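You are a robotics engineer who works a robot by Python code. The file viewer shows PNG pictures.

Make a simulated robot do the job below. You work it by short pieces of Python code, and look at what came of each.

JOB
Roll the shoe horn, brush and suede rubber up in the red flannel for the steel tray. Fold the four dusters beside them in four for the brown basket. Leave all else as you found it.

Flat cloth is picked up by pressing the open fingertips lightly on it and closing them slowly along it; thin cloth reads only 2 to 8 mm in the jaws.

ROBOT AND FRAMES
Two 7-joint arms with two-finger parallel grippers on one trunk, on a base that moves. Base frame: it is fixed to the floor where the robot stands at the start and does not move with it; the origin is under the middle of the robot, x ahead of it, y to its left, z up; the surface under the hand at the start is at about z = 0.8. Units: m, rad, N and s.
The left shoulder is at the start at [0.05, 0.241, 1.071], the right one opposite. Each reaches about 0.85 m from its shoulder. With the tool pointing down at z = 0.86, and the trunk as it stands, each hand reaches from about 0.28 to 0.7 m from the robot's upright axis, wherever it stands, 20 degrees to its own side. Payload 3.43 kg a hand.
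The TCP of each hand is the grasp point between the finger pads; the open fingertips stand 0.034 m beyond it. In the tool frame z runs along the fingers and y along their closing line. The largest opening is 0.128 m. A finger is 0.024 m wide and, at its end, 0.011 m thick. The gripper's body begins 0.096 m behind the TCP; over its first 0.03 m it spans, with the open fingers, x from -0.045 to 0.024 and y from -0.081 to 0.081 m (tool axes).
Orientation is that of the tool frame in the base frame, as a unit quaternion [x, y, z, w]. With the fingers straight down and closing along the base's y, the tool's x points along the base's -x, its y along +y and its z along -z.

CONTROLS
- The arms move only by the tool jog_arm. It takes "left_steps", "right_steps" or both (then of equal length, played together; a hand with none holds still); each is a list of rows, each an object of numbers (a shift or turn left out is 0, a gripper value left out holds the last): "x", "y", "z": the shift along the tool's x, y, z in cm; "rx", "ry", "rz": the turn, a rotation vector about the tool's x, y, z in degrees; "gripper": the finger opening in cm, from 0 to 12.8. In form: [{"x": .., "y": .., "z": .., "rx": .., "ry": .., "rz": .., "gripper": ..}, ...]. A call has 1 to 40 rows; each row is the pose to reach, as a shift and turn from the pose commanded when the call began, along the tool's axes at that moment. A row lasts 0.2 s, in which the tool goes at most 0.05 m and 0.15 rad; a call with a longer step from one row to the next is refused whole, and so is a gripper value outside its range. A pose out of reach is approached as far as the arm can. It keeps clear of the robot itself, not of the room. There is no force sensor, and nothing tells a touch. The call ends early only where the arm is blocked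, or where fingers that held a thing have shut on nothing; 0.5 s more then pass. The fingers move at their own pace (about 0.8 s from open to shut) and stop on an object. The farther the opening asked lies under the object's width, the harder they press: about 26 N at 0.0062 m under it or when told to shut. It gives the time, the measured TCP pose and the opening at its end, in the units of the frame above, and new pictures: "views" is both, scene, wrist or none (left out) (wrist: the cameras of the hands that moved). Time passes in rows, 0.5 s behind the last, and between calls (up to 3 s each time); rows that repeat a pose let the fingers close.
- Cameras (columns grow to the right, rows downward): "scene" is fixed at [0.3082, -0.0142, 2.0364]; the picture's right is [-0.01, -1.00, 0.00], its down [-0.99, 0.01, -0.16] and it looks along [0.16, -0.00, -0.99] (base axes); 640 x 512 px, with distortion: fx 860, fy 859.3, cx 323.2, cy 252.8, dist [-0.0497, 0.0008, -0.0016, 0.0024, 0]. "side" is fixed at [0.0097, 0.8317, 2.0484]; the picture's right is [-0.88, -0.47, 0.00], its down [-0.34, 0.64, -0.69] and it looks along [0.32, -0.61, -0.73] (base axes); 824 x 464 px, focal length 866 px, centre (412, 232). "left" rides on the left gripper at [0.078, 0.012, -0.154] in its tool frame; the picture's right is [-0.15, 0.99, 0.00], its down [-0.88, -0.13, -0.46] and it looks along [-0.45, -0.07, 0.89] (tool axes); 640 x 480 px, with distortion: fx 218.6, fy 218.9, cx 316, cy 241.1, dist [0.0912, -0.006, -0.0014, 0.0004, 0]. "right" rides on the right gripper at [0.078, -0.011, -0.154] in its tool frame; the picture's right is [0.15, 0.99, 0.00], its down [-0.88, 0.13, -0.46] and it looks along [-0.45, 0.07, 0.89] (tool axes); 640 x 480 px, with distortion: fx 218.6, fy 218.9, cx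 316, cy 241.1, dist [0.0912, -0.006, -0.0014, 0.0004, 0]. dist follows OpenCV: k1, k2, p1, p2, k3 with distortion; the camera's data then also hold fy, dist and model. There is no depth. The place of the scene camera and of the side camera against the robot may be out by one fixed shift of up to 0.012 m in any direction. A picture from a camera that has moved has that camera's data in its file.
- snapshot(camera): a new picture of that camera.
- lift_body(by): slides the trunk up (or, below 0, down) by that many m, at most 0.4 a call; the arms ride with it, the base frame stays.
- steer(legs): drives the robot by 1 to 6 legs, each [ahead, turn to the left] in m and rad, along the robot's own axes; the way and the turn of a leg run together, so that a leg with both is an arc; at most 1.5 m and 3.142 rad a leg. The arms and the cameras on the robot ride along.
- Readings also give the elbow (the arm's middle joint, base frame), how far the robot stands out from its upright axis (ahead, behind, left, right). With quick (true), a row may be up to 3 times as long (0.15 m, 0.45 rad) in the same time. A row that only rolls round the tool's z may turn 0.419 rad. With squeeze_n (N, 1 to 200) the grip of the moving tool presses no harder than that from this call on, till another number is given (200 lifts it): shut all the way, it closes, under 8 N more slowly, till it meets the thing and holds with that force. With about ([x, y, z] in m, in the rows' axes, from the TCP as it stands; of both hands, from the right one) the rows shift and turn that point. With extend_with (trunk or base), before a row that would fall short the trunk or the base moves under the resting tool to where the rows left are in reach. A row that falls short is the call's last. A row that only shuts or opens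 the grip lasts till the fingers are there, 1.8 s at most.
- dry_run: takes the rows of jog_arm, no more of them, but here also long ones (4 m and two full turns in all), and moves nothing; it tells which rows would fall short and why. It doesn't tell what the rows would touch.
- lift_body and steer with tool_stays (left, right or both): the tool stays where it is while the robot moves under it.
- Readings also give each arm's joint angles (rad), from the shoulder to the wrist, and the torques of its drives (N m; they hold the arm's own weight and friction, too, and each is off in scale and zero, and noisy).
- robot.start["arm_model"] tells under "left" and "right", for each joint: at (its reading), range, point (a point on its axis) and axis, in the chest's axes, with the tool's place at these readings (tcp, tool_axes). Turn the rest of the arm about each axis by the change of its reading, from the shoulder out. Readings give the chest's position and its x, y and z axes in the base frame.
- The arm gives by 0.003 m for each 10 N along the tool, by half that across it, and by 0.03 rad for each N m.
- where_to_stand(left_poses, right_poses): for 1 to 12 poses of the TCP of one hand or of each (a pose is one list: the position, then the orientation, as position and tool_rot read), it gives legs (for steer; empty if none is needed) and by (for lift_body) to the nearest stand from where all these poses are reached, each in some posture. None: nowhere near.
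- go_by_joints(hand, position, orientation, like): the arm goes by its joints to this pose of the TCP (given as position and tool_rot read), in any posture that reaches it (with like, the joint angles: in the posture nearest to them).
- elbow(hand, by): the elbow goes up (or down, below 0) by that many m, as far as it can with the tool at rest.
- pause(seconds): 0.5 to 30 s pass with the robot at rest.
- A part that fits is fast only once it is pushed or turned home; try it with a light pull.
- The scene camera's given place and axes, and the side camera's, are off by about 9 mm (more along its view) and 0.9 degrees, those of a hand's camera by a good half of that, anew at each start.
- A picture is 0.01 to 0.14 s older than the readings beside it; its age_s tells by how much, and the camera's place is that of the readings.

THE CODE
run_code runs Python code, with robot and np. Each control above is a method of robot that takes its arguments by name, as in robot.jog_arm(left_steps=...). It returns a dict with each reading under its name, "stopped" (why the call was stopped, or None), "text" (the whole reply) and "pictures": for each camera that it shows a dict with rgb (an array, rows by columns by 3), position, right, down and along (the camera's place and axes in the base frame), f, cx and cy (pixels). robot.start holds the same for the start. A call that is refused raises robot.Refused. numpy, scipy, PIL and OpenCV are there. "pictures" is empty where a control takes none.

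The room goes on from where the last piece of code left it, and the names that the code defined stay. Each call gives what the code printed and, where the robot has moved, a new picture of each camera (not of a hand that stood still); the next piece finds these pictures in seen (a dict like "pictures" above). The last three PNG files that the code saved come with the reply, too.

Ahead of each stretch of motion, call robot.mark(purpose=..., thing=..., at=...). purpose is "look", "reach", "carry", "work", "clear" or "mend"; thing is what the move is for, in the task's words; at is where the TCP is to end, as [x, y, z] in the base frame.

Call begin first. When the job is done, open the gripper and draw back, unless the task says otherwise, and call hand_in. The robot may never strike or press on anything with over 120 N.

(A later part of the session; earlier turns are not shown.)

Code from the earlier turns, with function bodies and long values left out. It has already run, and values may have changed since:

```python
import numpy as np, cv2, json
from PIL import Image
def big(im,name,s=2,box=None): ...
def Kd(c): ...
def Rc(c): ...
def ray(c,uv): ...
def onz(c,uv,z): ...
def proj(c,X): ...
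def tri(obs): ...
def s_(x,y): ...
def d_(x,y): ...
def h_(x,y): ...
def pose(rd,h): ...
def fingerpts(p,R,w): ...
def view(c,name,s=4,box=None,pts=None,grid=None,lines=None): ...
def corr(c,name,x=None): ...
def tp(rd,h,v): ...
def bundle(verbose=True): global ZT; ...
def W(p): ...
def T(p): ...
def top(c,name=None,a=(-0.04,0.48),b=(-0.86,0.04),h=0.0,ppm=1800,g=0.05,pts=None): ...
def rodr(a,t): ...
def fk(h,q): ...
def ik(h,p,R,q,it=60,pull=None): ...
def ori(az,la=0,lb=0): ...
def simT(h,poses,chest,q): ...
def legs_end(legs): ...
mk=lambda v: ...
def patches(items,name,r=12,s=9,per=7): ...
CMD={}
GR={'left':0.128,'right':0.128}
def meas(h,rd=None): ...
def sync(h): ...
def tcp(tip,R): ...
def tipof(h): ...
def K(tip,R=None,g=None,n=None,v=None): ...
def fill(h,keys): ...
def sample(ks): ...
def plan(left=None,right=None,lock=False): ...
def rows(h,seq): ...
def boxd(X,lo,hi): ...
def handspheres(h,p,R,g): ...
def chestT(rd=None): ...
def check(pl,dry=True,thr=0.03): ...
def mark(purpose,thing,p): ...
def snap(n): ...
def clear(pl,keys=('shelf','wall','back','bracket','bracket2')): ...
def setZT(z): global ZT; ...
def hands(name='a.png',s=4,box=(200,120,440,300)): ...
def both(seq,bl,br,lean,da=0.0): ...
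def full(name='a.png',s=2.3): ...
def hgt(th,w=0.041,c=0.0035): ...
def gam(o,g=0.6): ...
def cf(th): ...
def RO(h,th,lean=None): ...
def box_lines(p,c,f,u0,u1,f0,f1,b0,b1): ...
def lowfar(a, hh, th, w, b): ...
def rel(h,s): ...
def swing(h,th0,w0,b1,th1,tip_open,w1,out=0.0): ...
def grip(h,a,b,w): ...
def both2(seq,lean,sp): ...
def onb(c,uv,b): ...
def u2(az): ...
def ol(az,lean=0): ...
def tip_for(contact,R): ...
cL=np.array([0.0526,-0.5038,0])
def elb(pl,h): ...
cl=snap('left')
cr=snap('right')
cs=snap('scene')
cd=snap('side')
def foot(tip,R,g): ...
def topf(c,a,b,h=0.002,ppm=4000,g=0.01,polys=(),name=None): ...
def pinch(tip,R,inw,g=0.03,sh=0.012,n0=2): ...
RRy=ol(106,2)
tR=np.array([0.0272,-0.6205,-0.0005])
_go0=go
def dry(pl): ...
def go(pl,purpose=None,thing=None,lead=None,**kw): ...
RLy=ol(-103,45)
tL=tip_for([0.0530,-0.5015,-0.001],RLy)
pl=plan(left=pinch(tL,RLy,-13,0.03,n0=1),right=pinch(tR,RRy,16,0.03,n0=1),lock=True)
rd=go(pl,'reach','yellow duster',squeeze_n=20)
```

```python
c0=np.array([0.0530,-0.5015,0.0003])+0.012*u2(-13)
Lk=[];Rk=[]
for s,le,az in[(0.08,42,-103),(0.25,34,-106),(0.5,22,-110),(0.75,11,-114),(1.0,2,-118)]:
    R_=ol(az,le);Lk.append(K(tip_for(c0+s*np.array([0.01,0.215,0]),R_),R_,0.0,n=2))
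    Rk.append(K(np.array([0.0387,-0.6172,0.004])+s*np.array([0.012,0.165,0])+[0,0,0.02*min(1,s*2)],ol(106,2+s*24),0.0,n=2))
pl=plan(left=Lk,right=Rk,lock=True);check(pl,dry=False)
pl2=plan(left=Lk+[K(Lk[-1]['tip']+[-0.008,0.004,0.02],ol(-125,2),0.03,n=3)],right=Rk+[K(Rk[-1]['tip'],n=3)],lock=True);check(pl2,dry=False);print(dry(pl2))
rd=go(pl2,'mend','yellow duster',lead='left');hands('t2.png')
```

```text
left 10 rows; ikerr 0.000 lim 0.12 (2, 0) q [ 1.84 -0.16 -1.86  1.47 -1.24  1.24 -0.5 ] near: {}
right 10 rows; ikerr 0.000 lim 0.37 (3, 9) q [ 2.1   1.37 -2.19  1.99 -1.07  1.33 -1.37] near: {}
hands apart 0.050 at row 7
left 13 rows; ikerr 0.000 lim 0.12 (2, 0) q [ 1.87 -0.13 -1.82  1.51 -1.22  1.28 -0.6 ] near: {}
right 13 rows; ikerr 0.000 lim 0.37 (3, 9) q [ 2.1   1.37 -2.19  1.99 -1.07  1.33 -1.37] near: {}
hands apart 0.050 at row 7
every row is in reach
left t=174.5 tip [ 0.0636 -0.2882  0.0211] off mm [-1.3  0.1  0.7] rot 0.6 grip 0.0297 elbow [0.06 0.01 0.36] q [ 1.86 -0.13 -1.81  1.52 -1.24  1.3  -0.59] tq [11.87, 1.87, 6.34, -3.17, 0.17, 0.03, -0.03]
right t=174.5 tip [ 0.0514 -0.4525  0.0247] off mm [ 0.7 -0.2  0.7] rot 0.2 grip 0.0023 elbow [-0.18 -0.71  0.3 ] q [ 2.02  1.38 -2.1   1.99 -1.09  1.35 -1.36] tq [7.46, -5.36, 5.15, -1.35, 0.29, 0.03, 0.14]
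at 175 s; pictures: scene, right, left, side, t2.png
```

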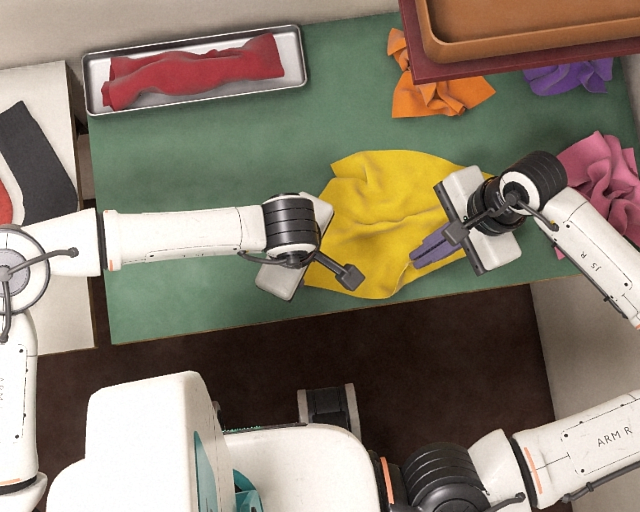

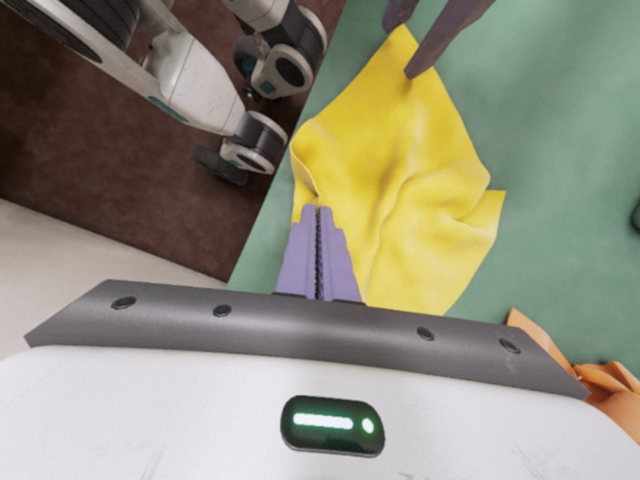

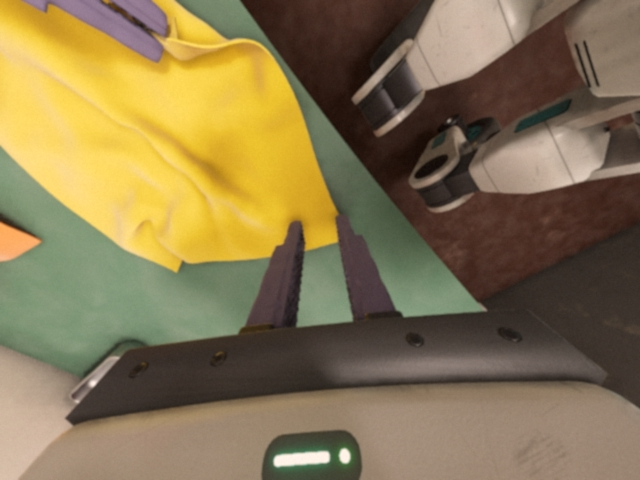

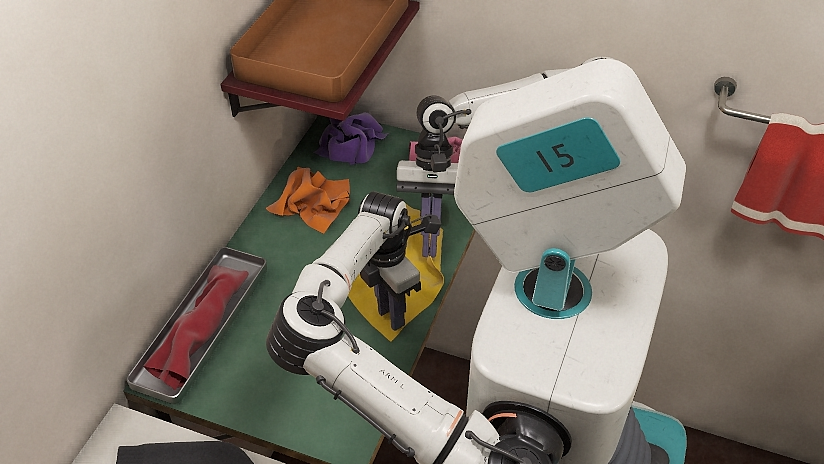

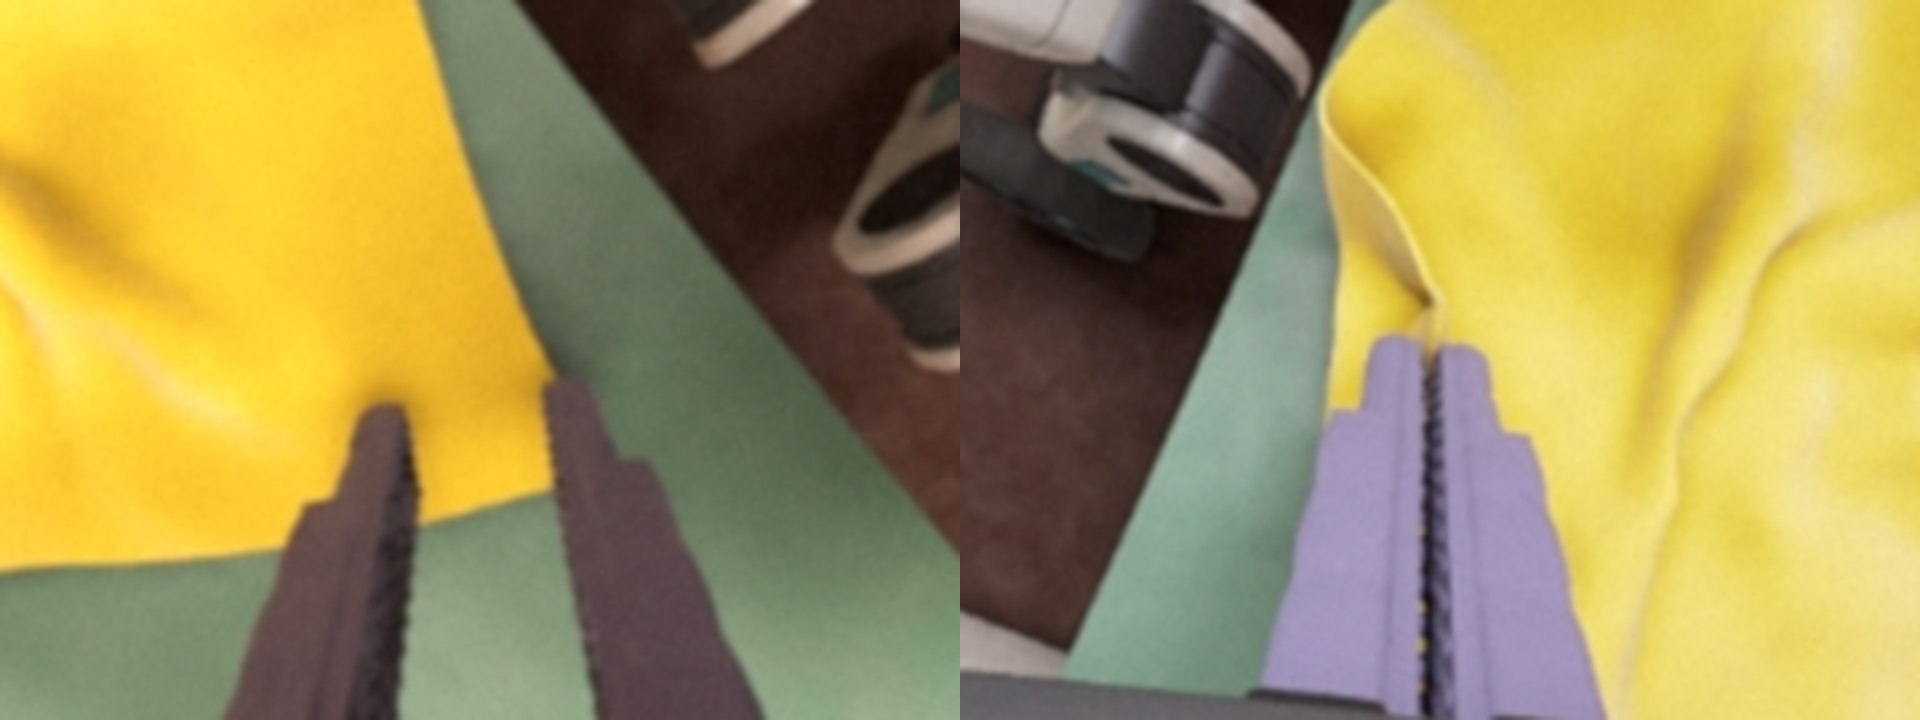

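```python
def S4():
    global cl,cr,cs,cd
    cl=snap('left');cr=snap('right');cs=snap('scene');cd=snap('side')
S4()
pol=foot(tipof('left'),CMD['left'][1],0.03)
Image.fromarray(np.vstack([np.hstack([topf(c,(-0.02,0.24),(-0.62,-0.24),ppm=2300,g=0.02,polys=pol) for c in cc]) for cc in((cl,cr),(cs,cd))])).save('t1.png')
Image.fromarray(np.hstack([topf(c,(0.0,0.12),(-0.36,-0.24),ppm=5000,polys=pol) for c in(cl,cr,cd)])).save('t2.png')
```

```text
at 175 s; pictures: t1.png, t2.png
```

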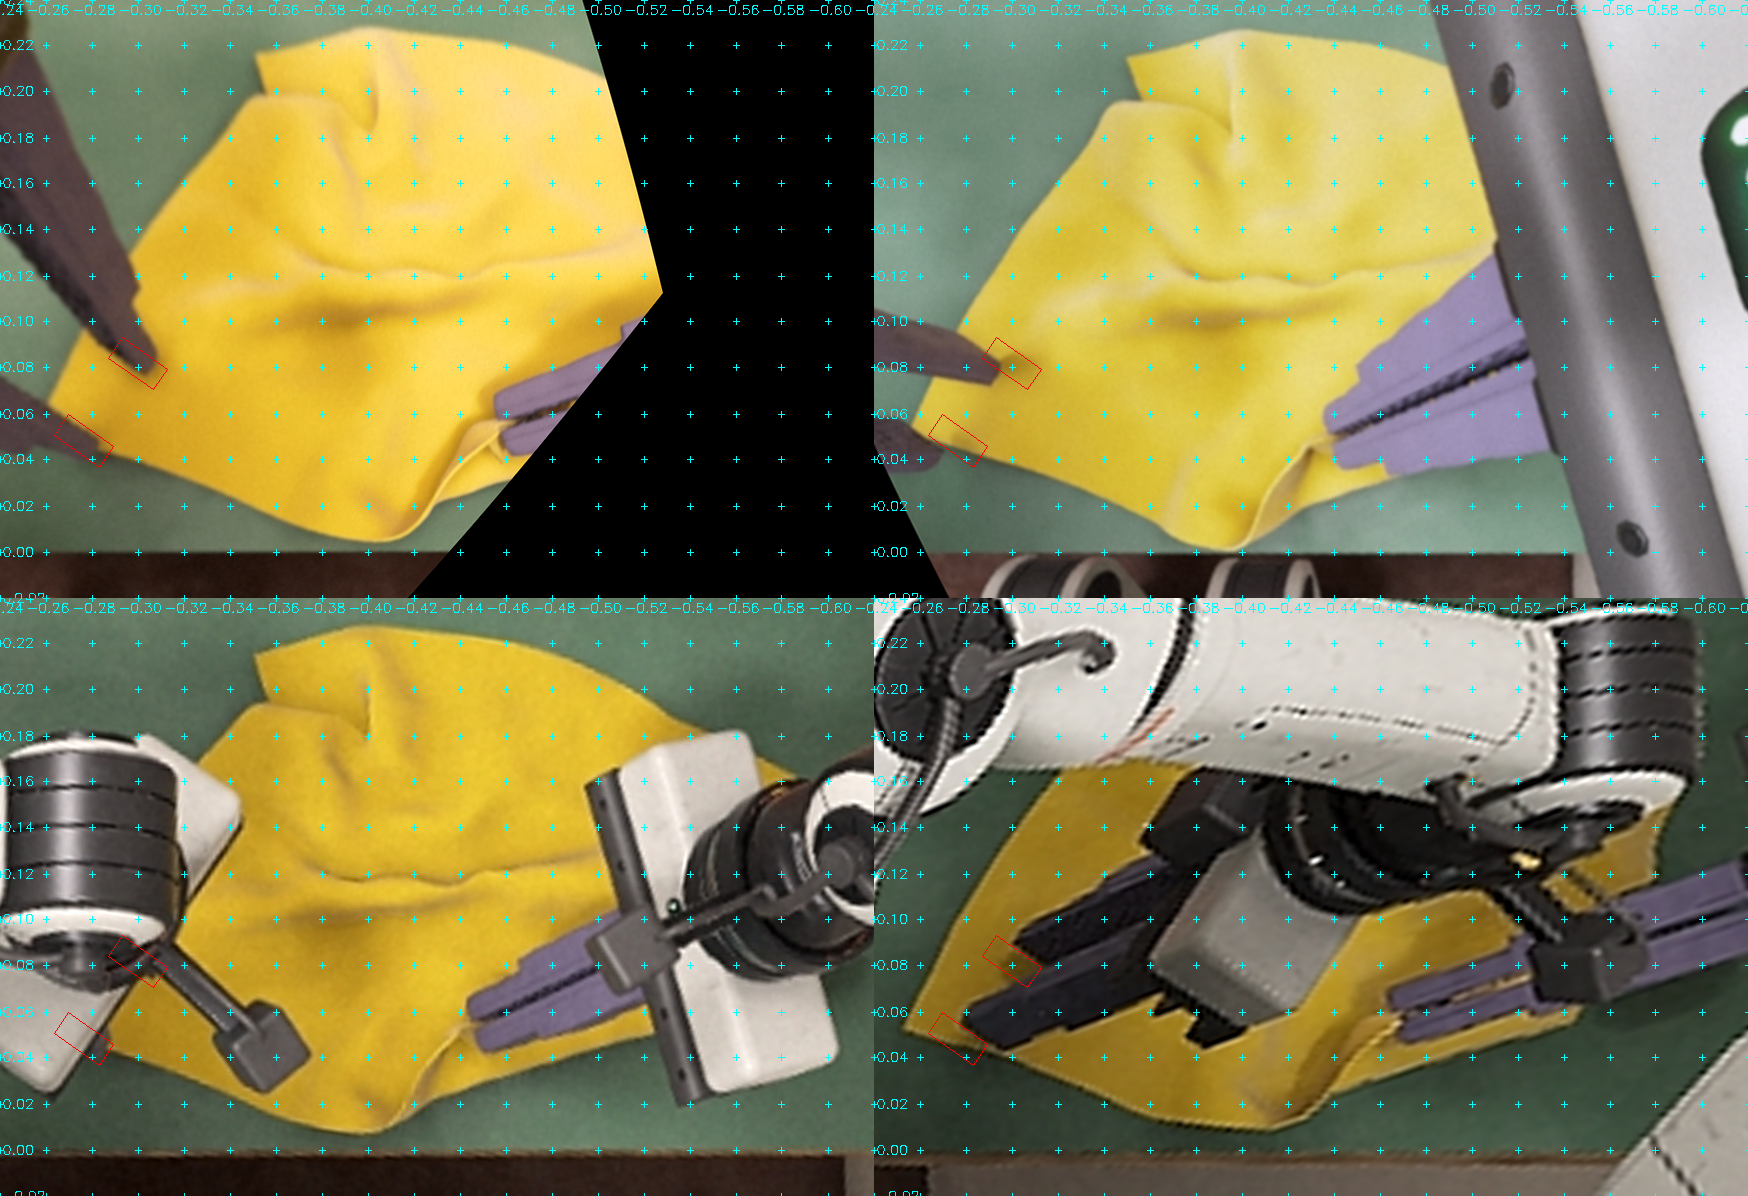

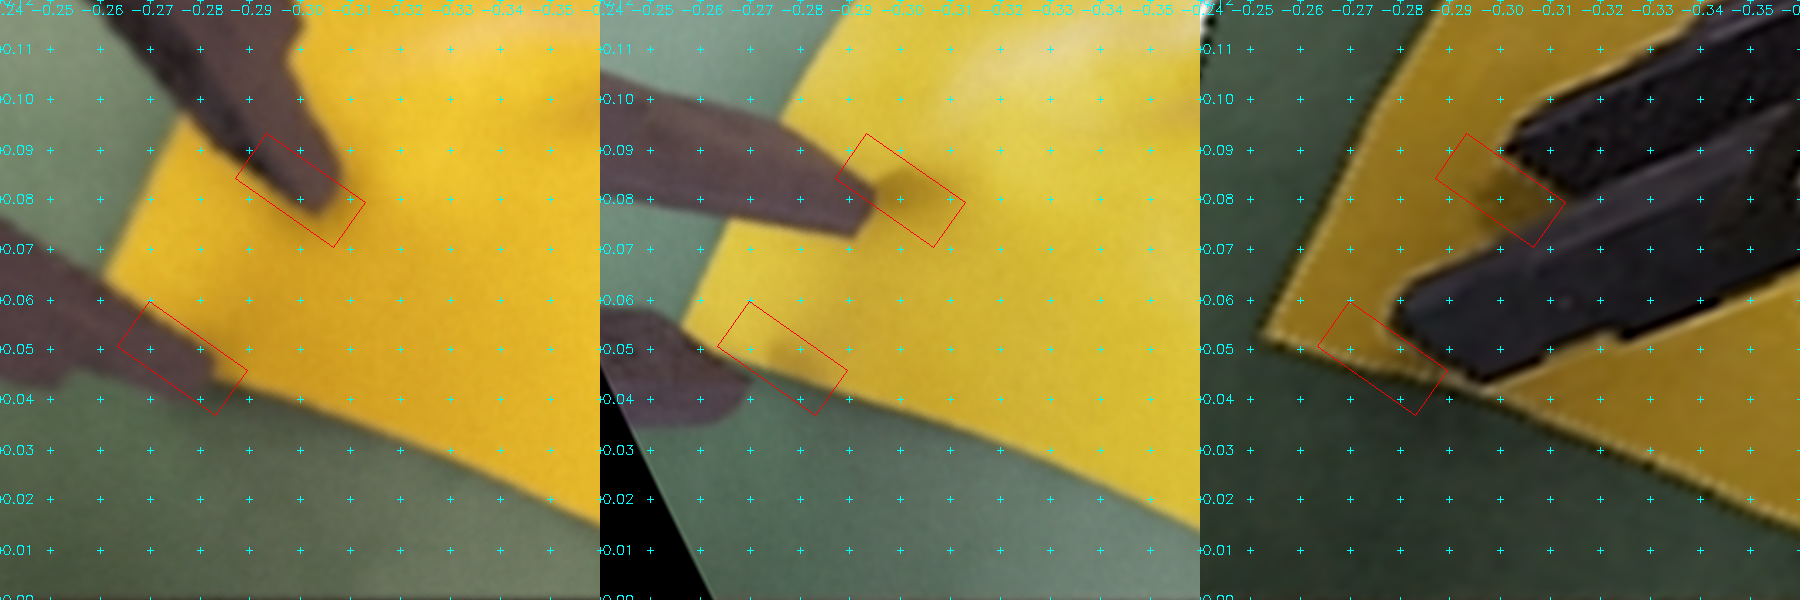

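```python
RLy=ol(-150,1);tL=np.array([0.0527,-0.2535,-0.0005])+0.0285*u2(-64)
pl=plan(left=pinch(tL,RLy,-60,0.03,n0=3));check(pl,dry=False)
rd=go(pl,'reach','yellow duster',squeeze_n=20);hands('t2.png')
```

```text
left 12 rows; ikerr 0.000 lim 0.25 (2, 10) q [ 1.79 -0.15 -1.81  1.47 -1.3   1.31 -1.04] near: {}
hands apart 0.091 at row 0
left t=177.9 tip [ 0.0703 -0.2899  0.0019] off mm [-0.9 -0.5  2.4] rot 0.3 grip 0.0 elbow [0.06 0.   0.34] q [ 1.8  -0.16 -1.82  1.47 -1.29  1.32 -1.04] tq [10.35, 1.17, 5.27, -2.72, -0.07, -0.24, -0.14]
at 178 s; pictures: scene, left, side, t2.png
```

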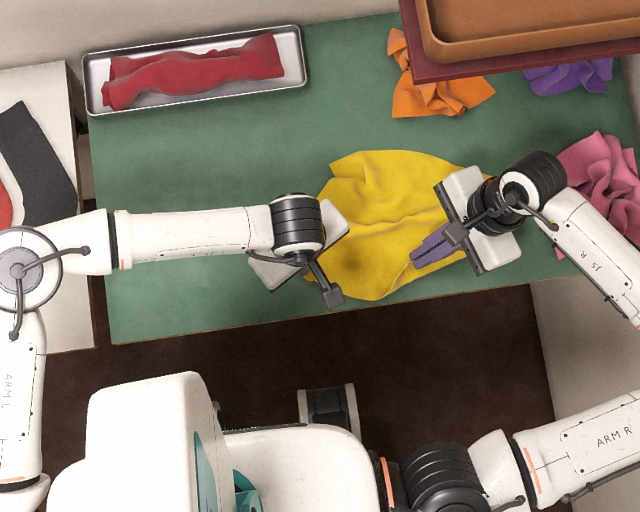

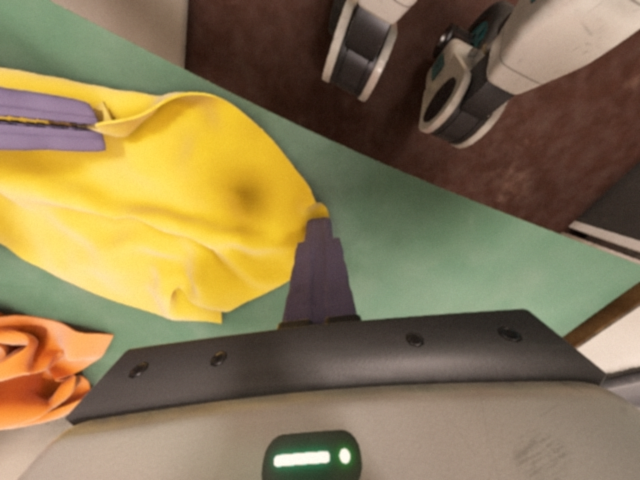

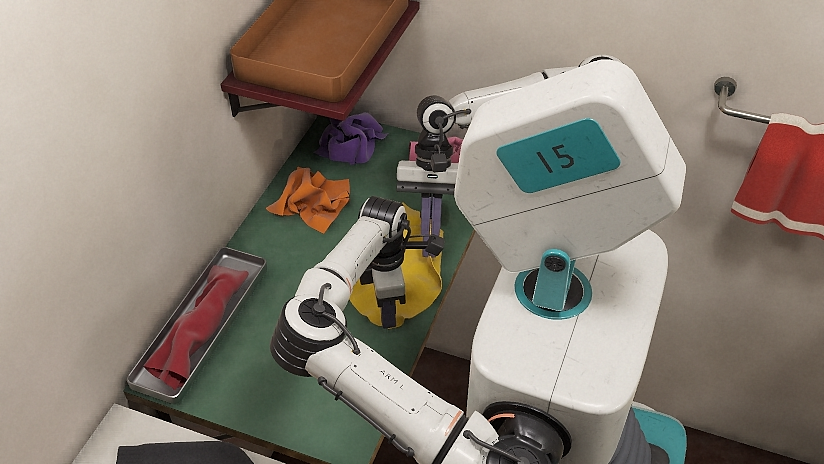

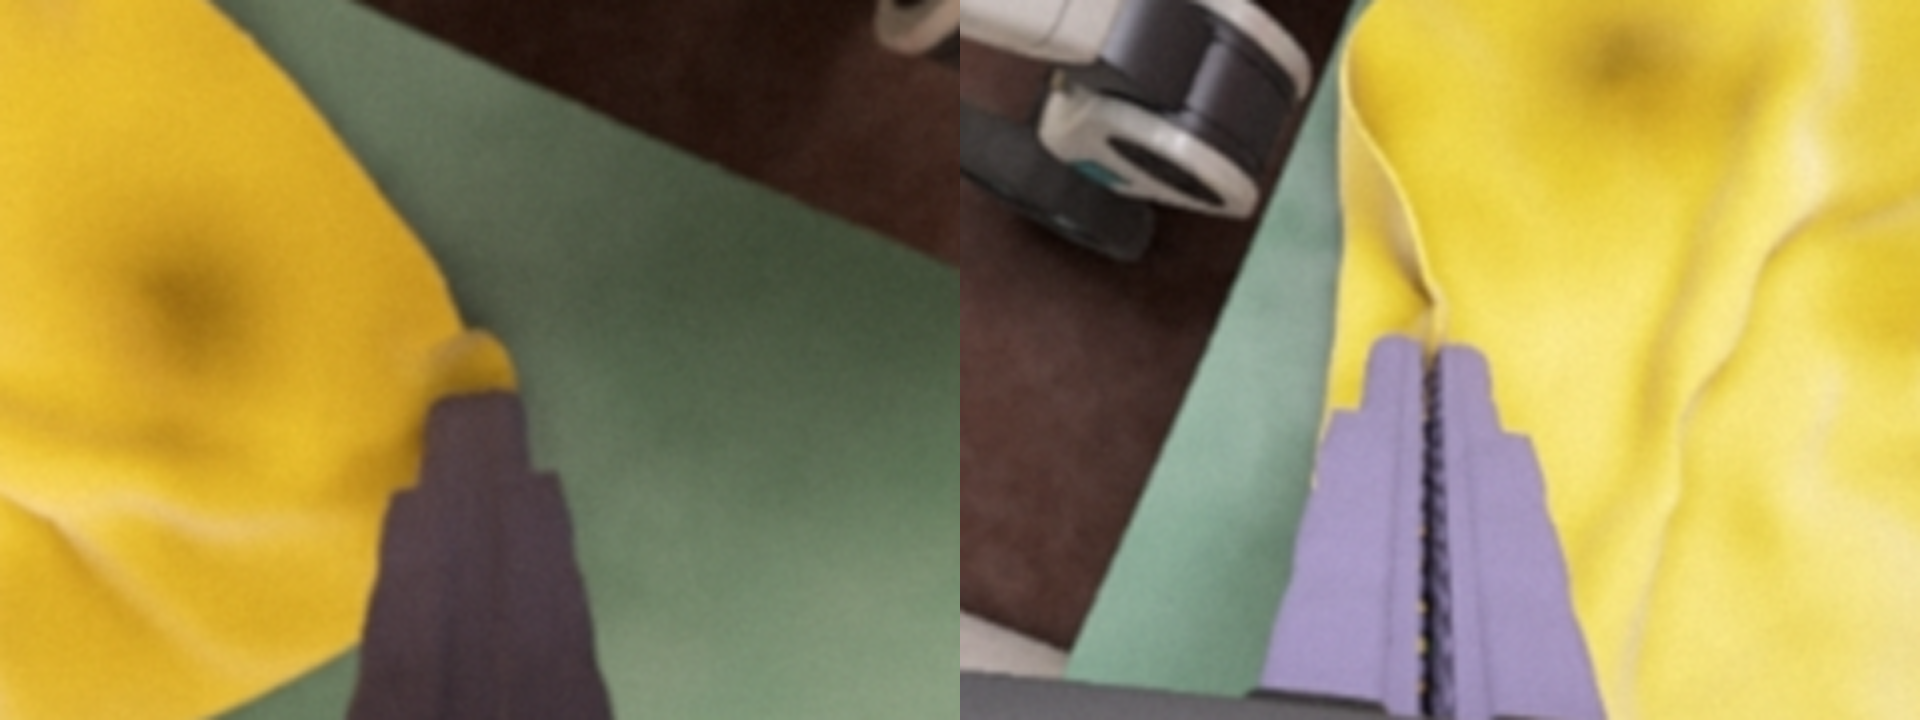

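```python
S4()
uv=proj(cd,W(tipof('left')).reshape(1,3))[0];uv2=proj(cr,W(tipof('left')).reshape(1,3))[0];print(uv,uv2)
a_=view(cd,None,12,box=(uv[0]-35,uv[1]-30,uv[0]+35,uv[1]+30))
b_=view(cl,None,12,box=(285,180,355,240))
Image.fromarray(gam(np.hstack([a_[:720,:840],b_[:720,:840]]),0.7)).save('t1.png')
view(cr,'t2.png',6,box=(320,0,480,120))
print(rd['left_grip_width'],rd['right_grip_width'])
```

```text
[388.2979 323.7263] [401.5821  70.3947]
0.0 0.0023
at 178 s; pictures: t1.png, t2.png
```

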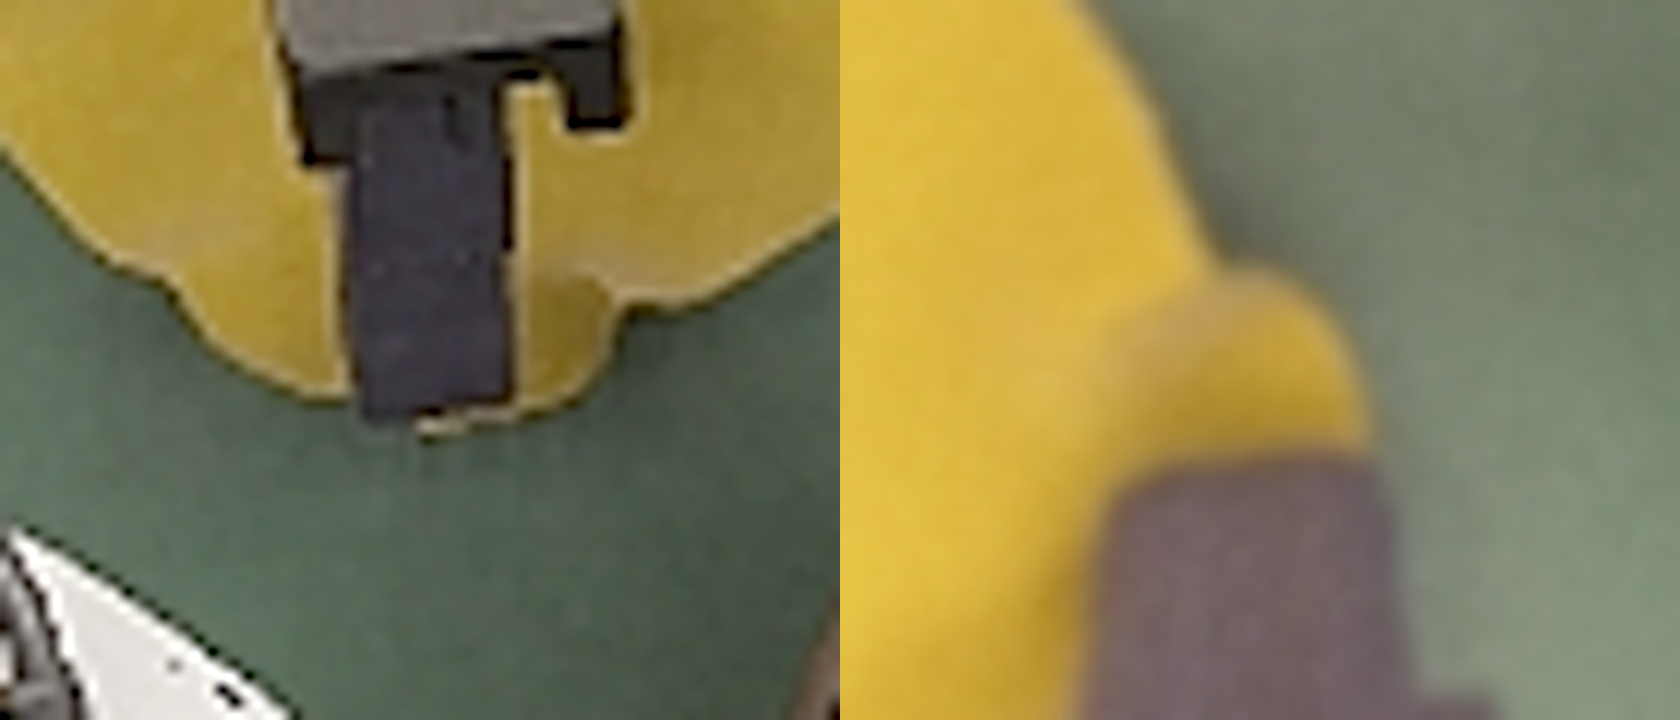

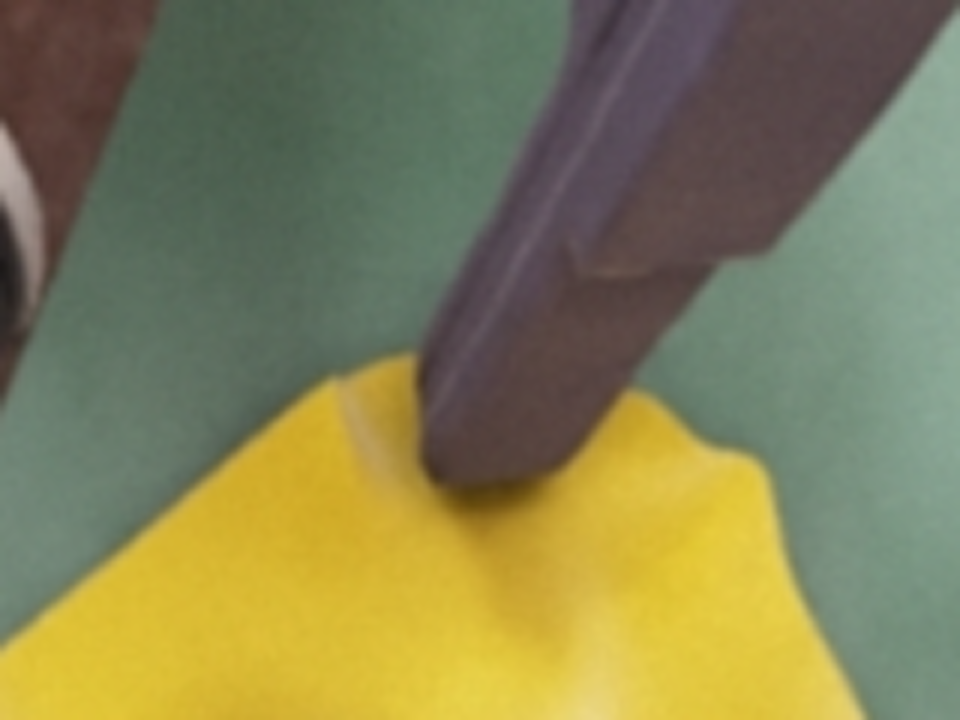

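```python
p,R=meas('left');print('finger dz mm at 0.041 apart',R.apply([0,1,0])[2]*41,'y dir',R.apply([0,1,0]))
t0=tipof('left')
pl=plan(left=[K(t0+[0,0,0.012],n=1),K(t0+[0,0,0.022]+0.008*u2(-60),g=0.04,n=2)])
rd=go(pl,'mend','yellow duster');S4()
pol=foot(tipof('left'),CMD['left'][1],0.04)
Image.fromarray(np.hstack([topf(c,(0.02,0.14),(-0.36,-0.24),ppm=5000,polys=pol) for c in(cl,cr,cd)])).save('t2.png')
view(cr,'t1.png',6,box=(320,0,480,120))
```

```text
finger dz mm at 0.041 apart 0.13611290607706117 y dir [-0.5027  0.8645  0.0033]
left t=178.9 tip [ 0.0738 -0.2966  0.0217] off mm [-1.4 -0.2  0.2] rot 0.2 grip 0.04 elbow [0.06 0.   0.35] q [ 1.83 -0.17 -1.78  1.44 -1.26  1.35 -1.06] tq [11.94, 1.98, 6.39, -2.56, 0.04, -0.04, -0.01]
at 179 s; pictures: scene, left, side, t2.png, t1.png
```

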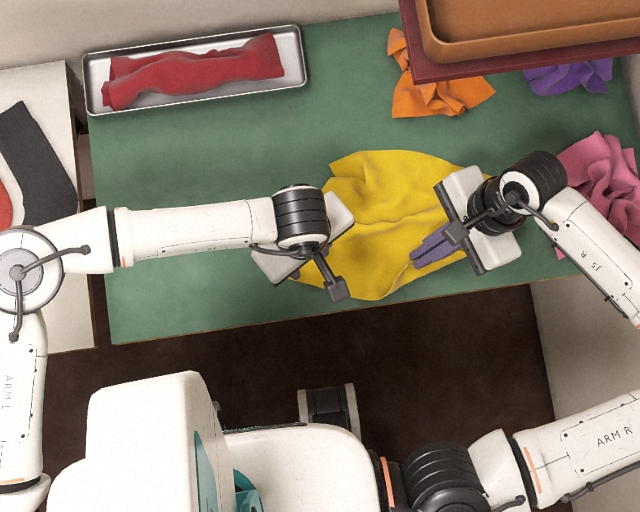

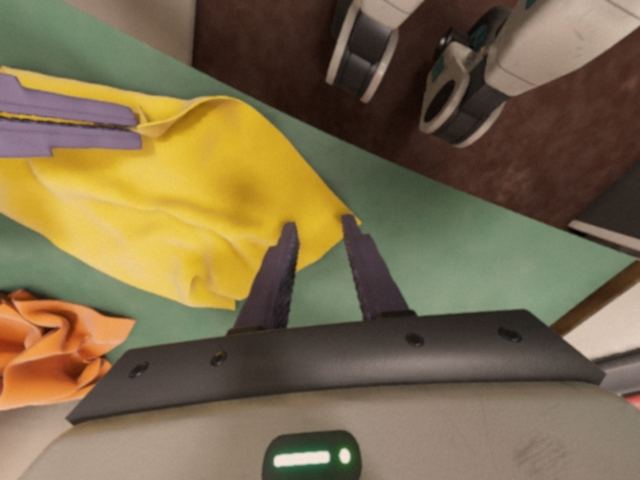

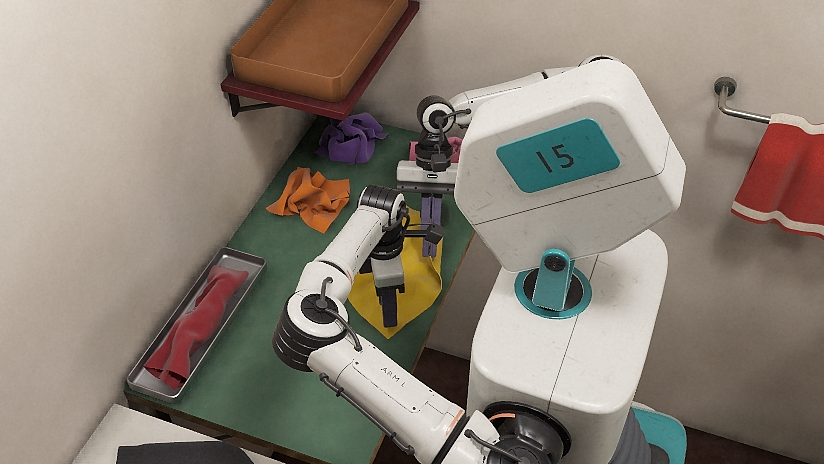

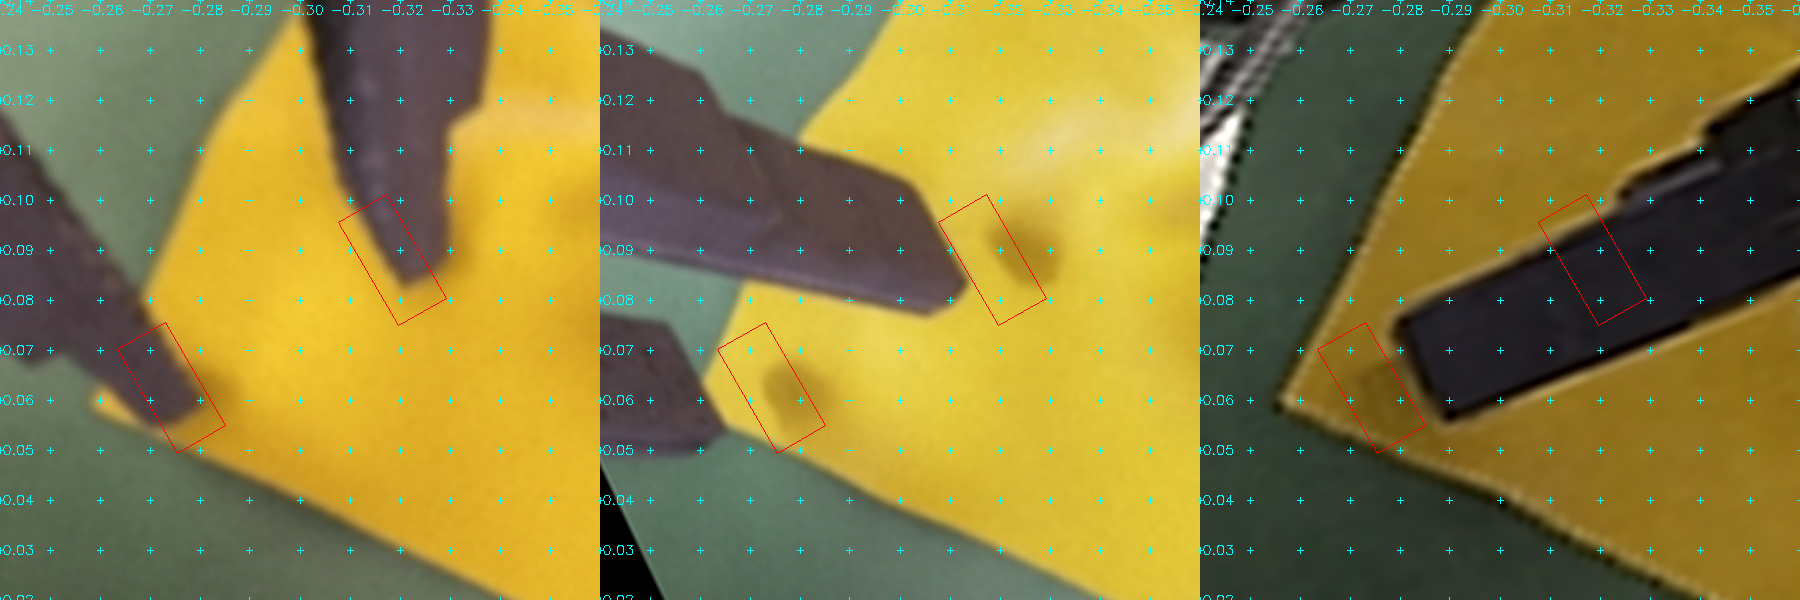

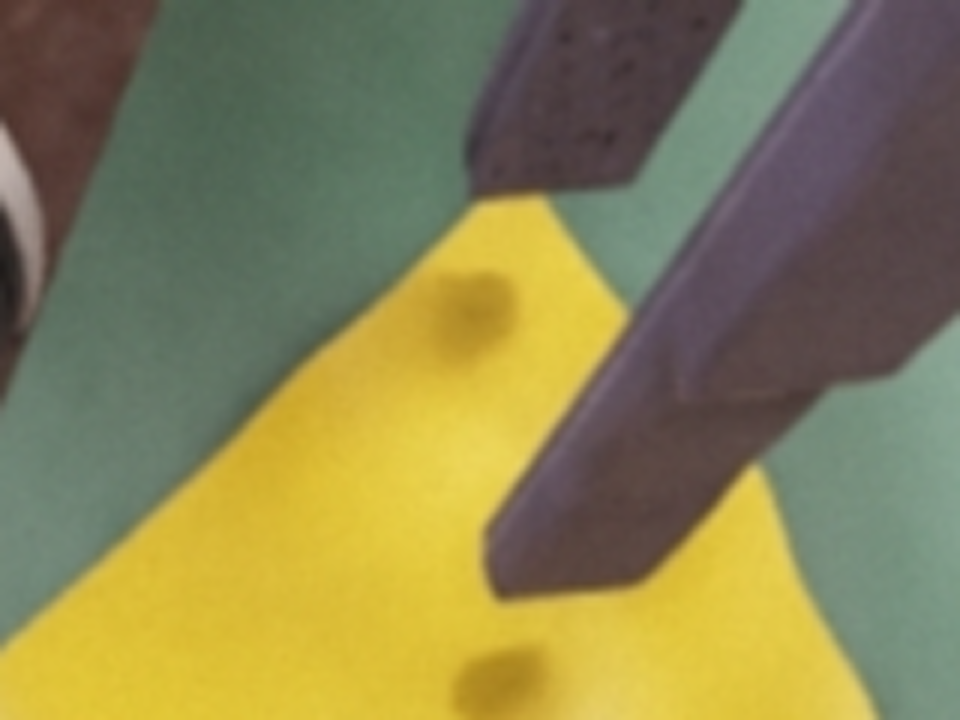

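```python
RLy=ol(-114,2);tL=np.array([0.059,-0.257,-0.0008])+0.029*u2(-24)+0.012*u2(-113)
pl=plan(left=pinch(tL,RLy,-24,0.036,sh=0.008,n0=3));check(pl,dry=False)
rd=go(pl,'mend','yellow duster',squeeze_n=20);hands('t2.png')
```

```text
left 14 rows; ikerr 0.000 lim 0.25 (2, 0) q [ 1.83 -0.12 -1.87  1.46 -1.25  1.25 -0.47] near: {}
hands apart 0.075 at row 12
left t=182.6 tip [ 0.0861 -0.2829  0.002 ] off mm [-2.   0.1  2.8] rot 0.4 grip 0.0025 elbow [0.06 0.01 0.35] q [ 1.84 -0.13 -1.87  1.47 -1.24  1.25 -0.46] tq [10.02, 1.22, 4.21, -3.02, -0.34, -0.25, -0.1]
at 183 s; pictures: scene, left, side, t2.png
```

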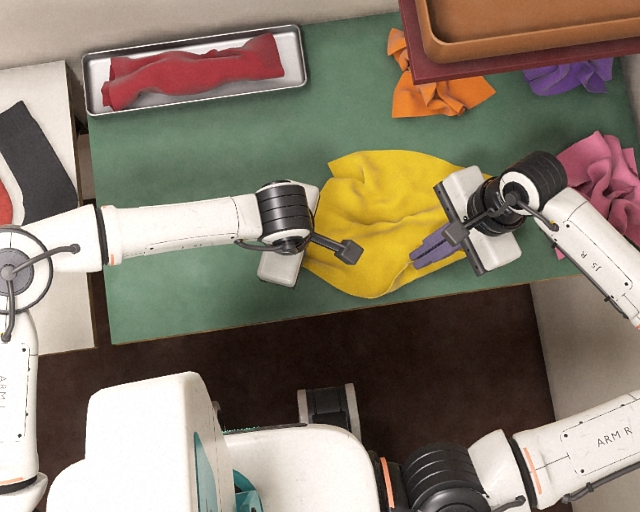

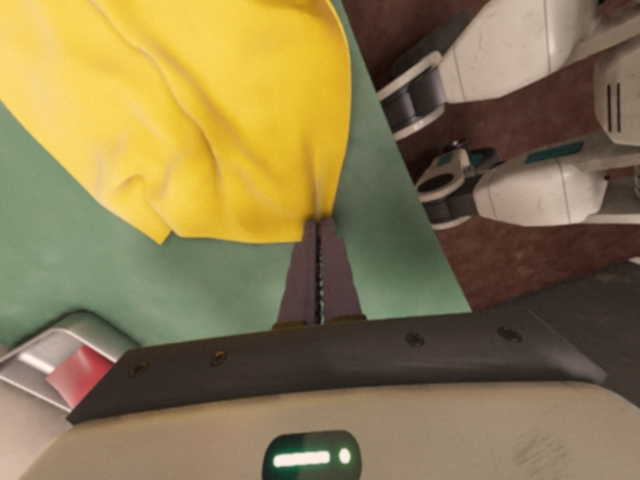

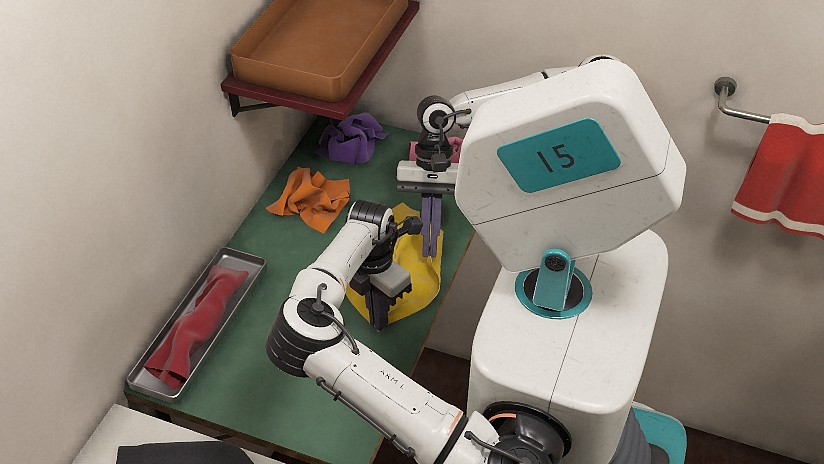

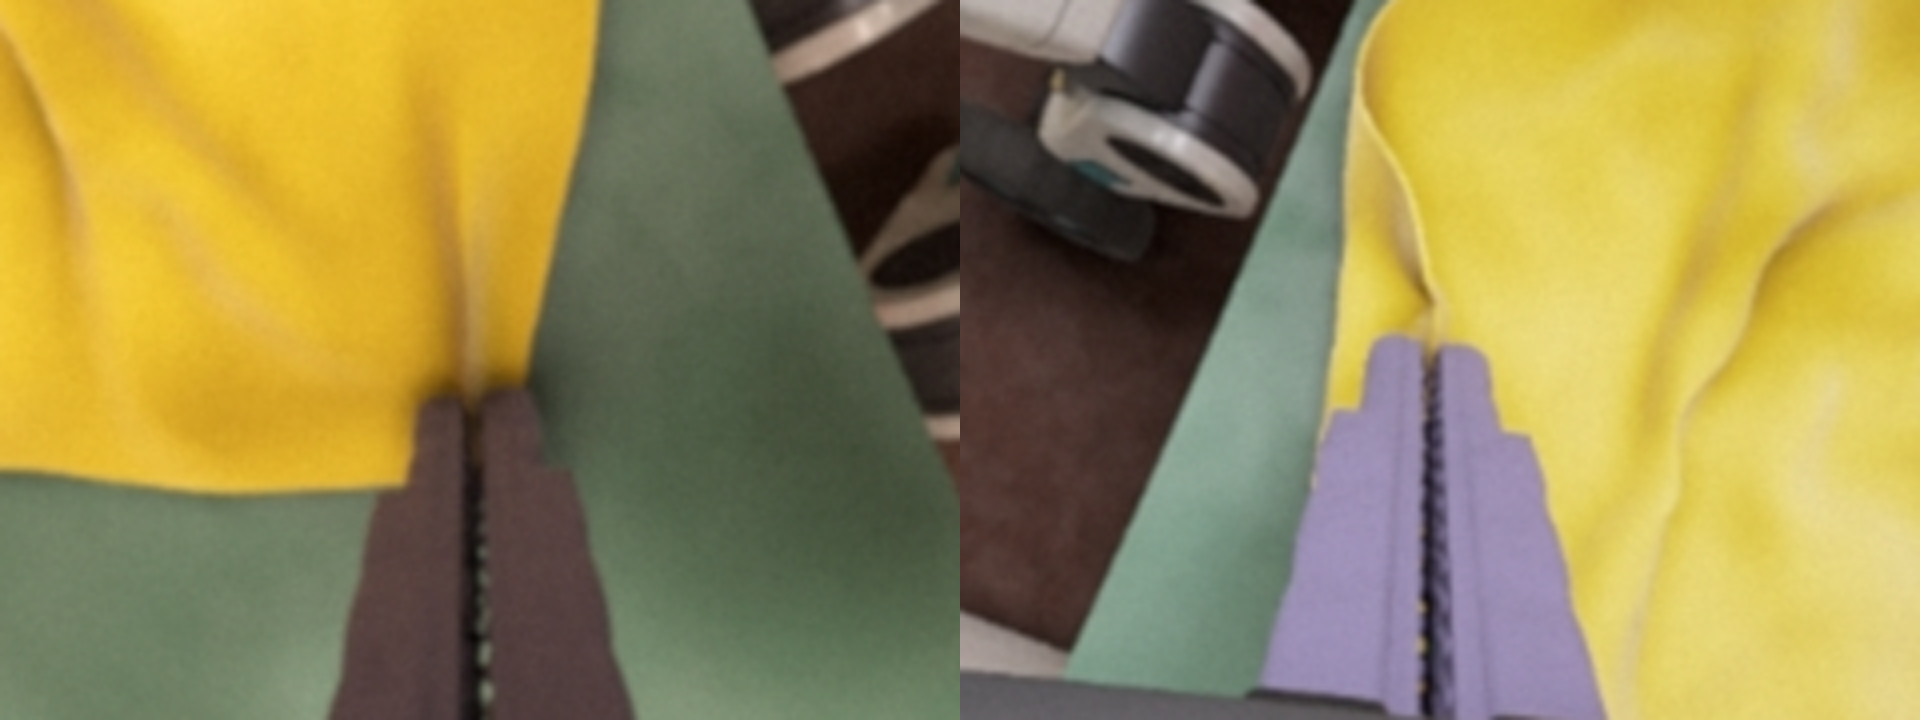

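```python
def two(seq,oL,oR):
    """seq rows: (a,bc,spacing,h,n); oL/oR: orientations per row"""
    return ([K((a,bc+s/2,h),o,None,n) for (a,bc,s,h,n),o in zip(seq,oL)],[K((a,bc-s/2,h),o,None,n) for (a,bc,s,h,n),o in zip(seq,oR)])
seq=[(0.068,-0.335,0.18,0.06,2),(0.065,-0.24,0.19,0.18,5),(0.06,-0.205,0.195,0.265,4)]
oL=[ori(-108,0,8),ori(-98,-5,16),ori(-95,-8,20)];oR=[ori(110,5,-22),ori(118,-3,-22),ori(120,-8,-22)]
Lk,Rk=two(seq,oL,oR);pl=plan(left=Lk,right=Rk,lock=True);check(pl,dry=False);print(elb(pl,'right')[::3].round(2),dry(pl))
```

```text
left 11 rows; ikerr 0.000 lim 0.39 (2, 0) q [ 2.29  0.73 -1.54  1.99 -0.92  1.43 -0.32] near: {}
right 11 rows; ikerr 0.000 lim 0.40 (4, 5) q [ 2.49  0.95 -1.81  2.01 -0.8   1.41 -1.05] near: {}
hands apart 0.080 at row 0
[[-0.17 -0.7   0.32]
 [-0.15 -0.69  0.35]
 [-0.13 -0.67  0.39]
 [-0.13 -0.65  0.42]] every row is in reach
at 183 s; pictures: scene, side
```

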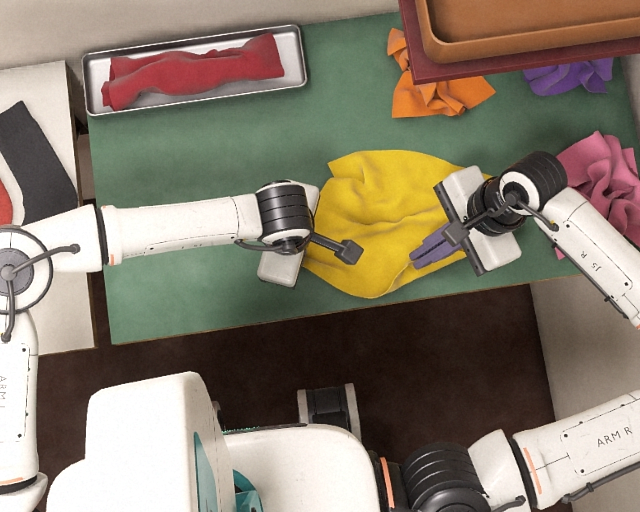

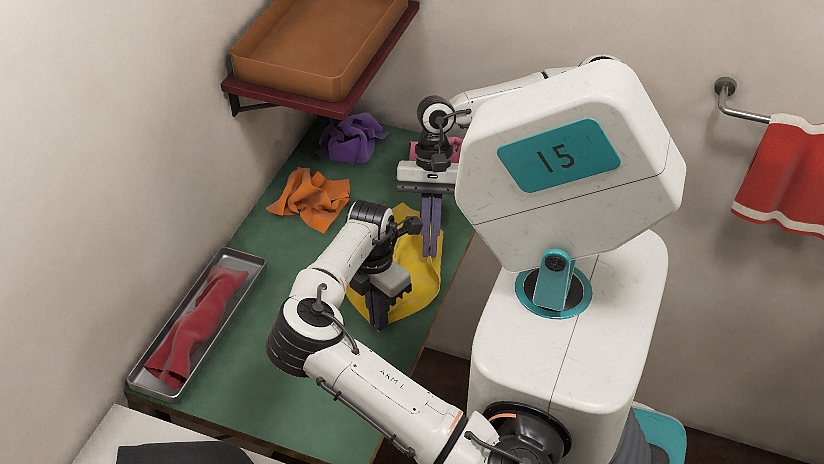

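```python
rd=go(pl,'work','yellow duster');S4();view(cd,'t1.png',5,box=(250,130,470,400));full('t2.png')
```

```text
left t=185.3 tip [ 0.0591 -0.1072  0.2656] off mm [-0.8  0.3  0.6] rot 0.4 grip 0.0023 elbow [-0.05  0.27  0.44] q [ 2.29  0.73 -1.54  1.99 -0.92  1.43 -0.31] tq [8.85, -1.89, 5.11, -4.84, -0.09, -0.43, -0.02]
right t=185.3 tip [ 0.0614 -0.3034  0.266 ] off mm [ 1.5 -1.   1. ] rot 0.4 grip 0.0023 elbow [-0.13 -0.65  0.43] q [ 2.48  0.95 -1.8   2.   -0.8   1.42 -1.06] tq [7.24, -4.74, 4.16, -4.37, -0.16, -0.5, 0.08]
at 186 s; pictures: scene, right, left, side, t1.png, t2.png
```

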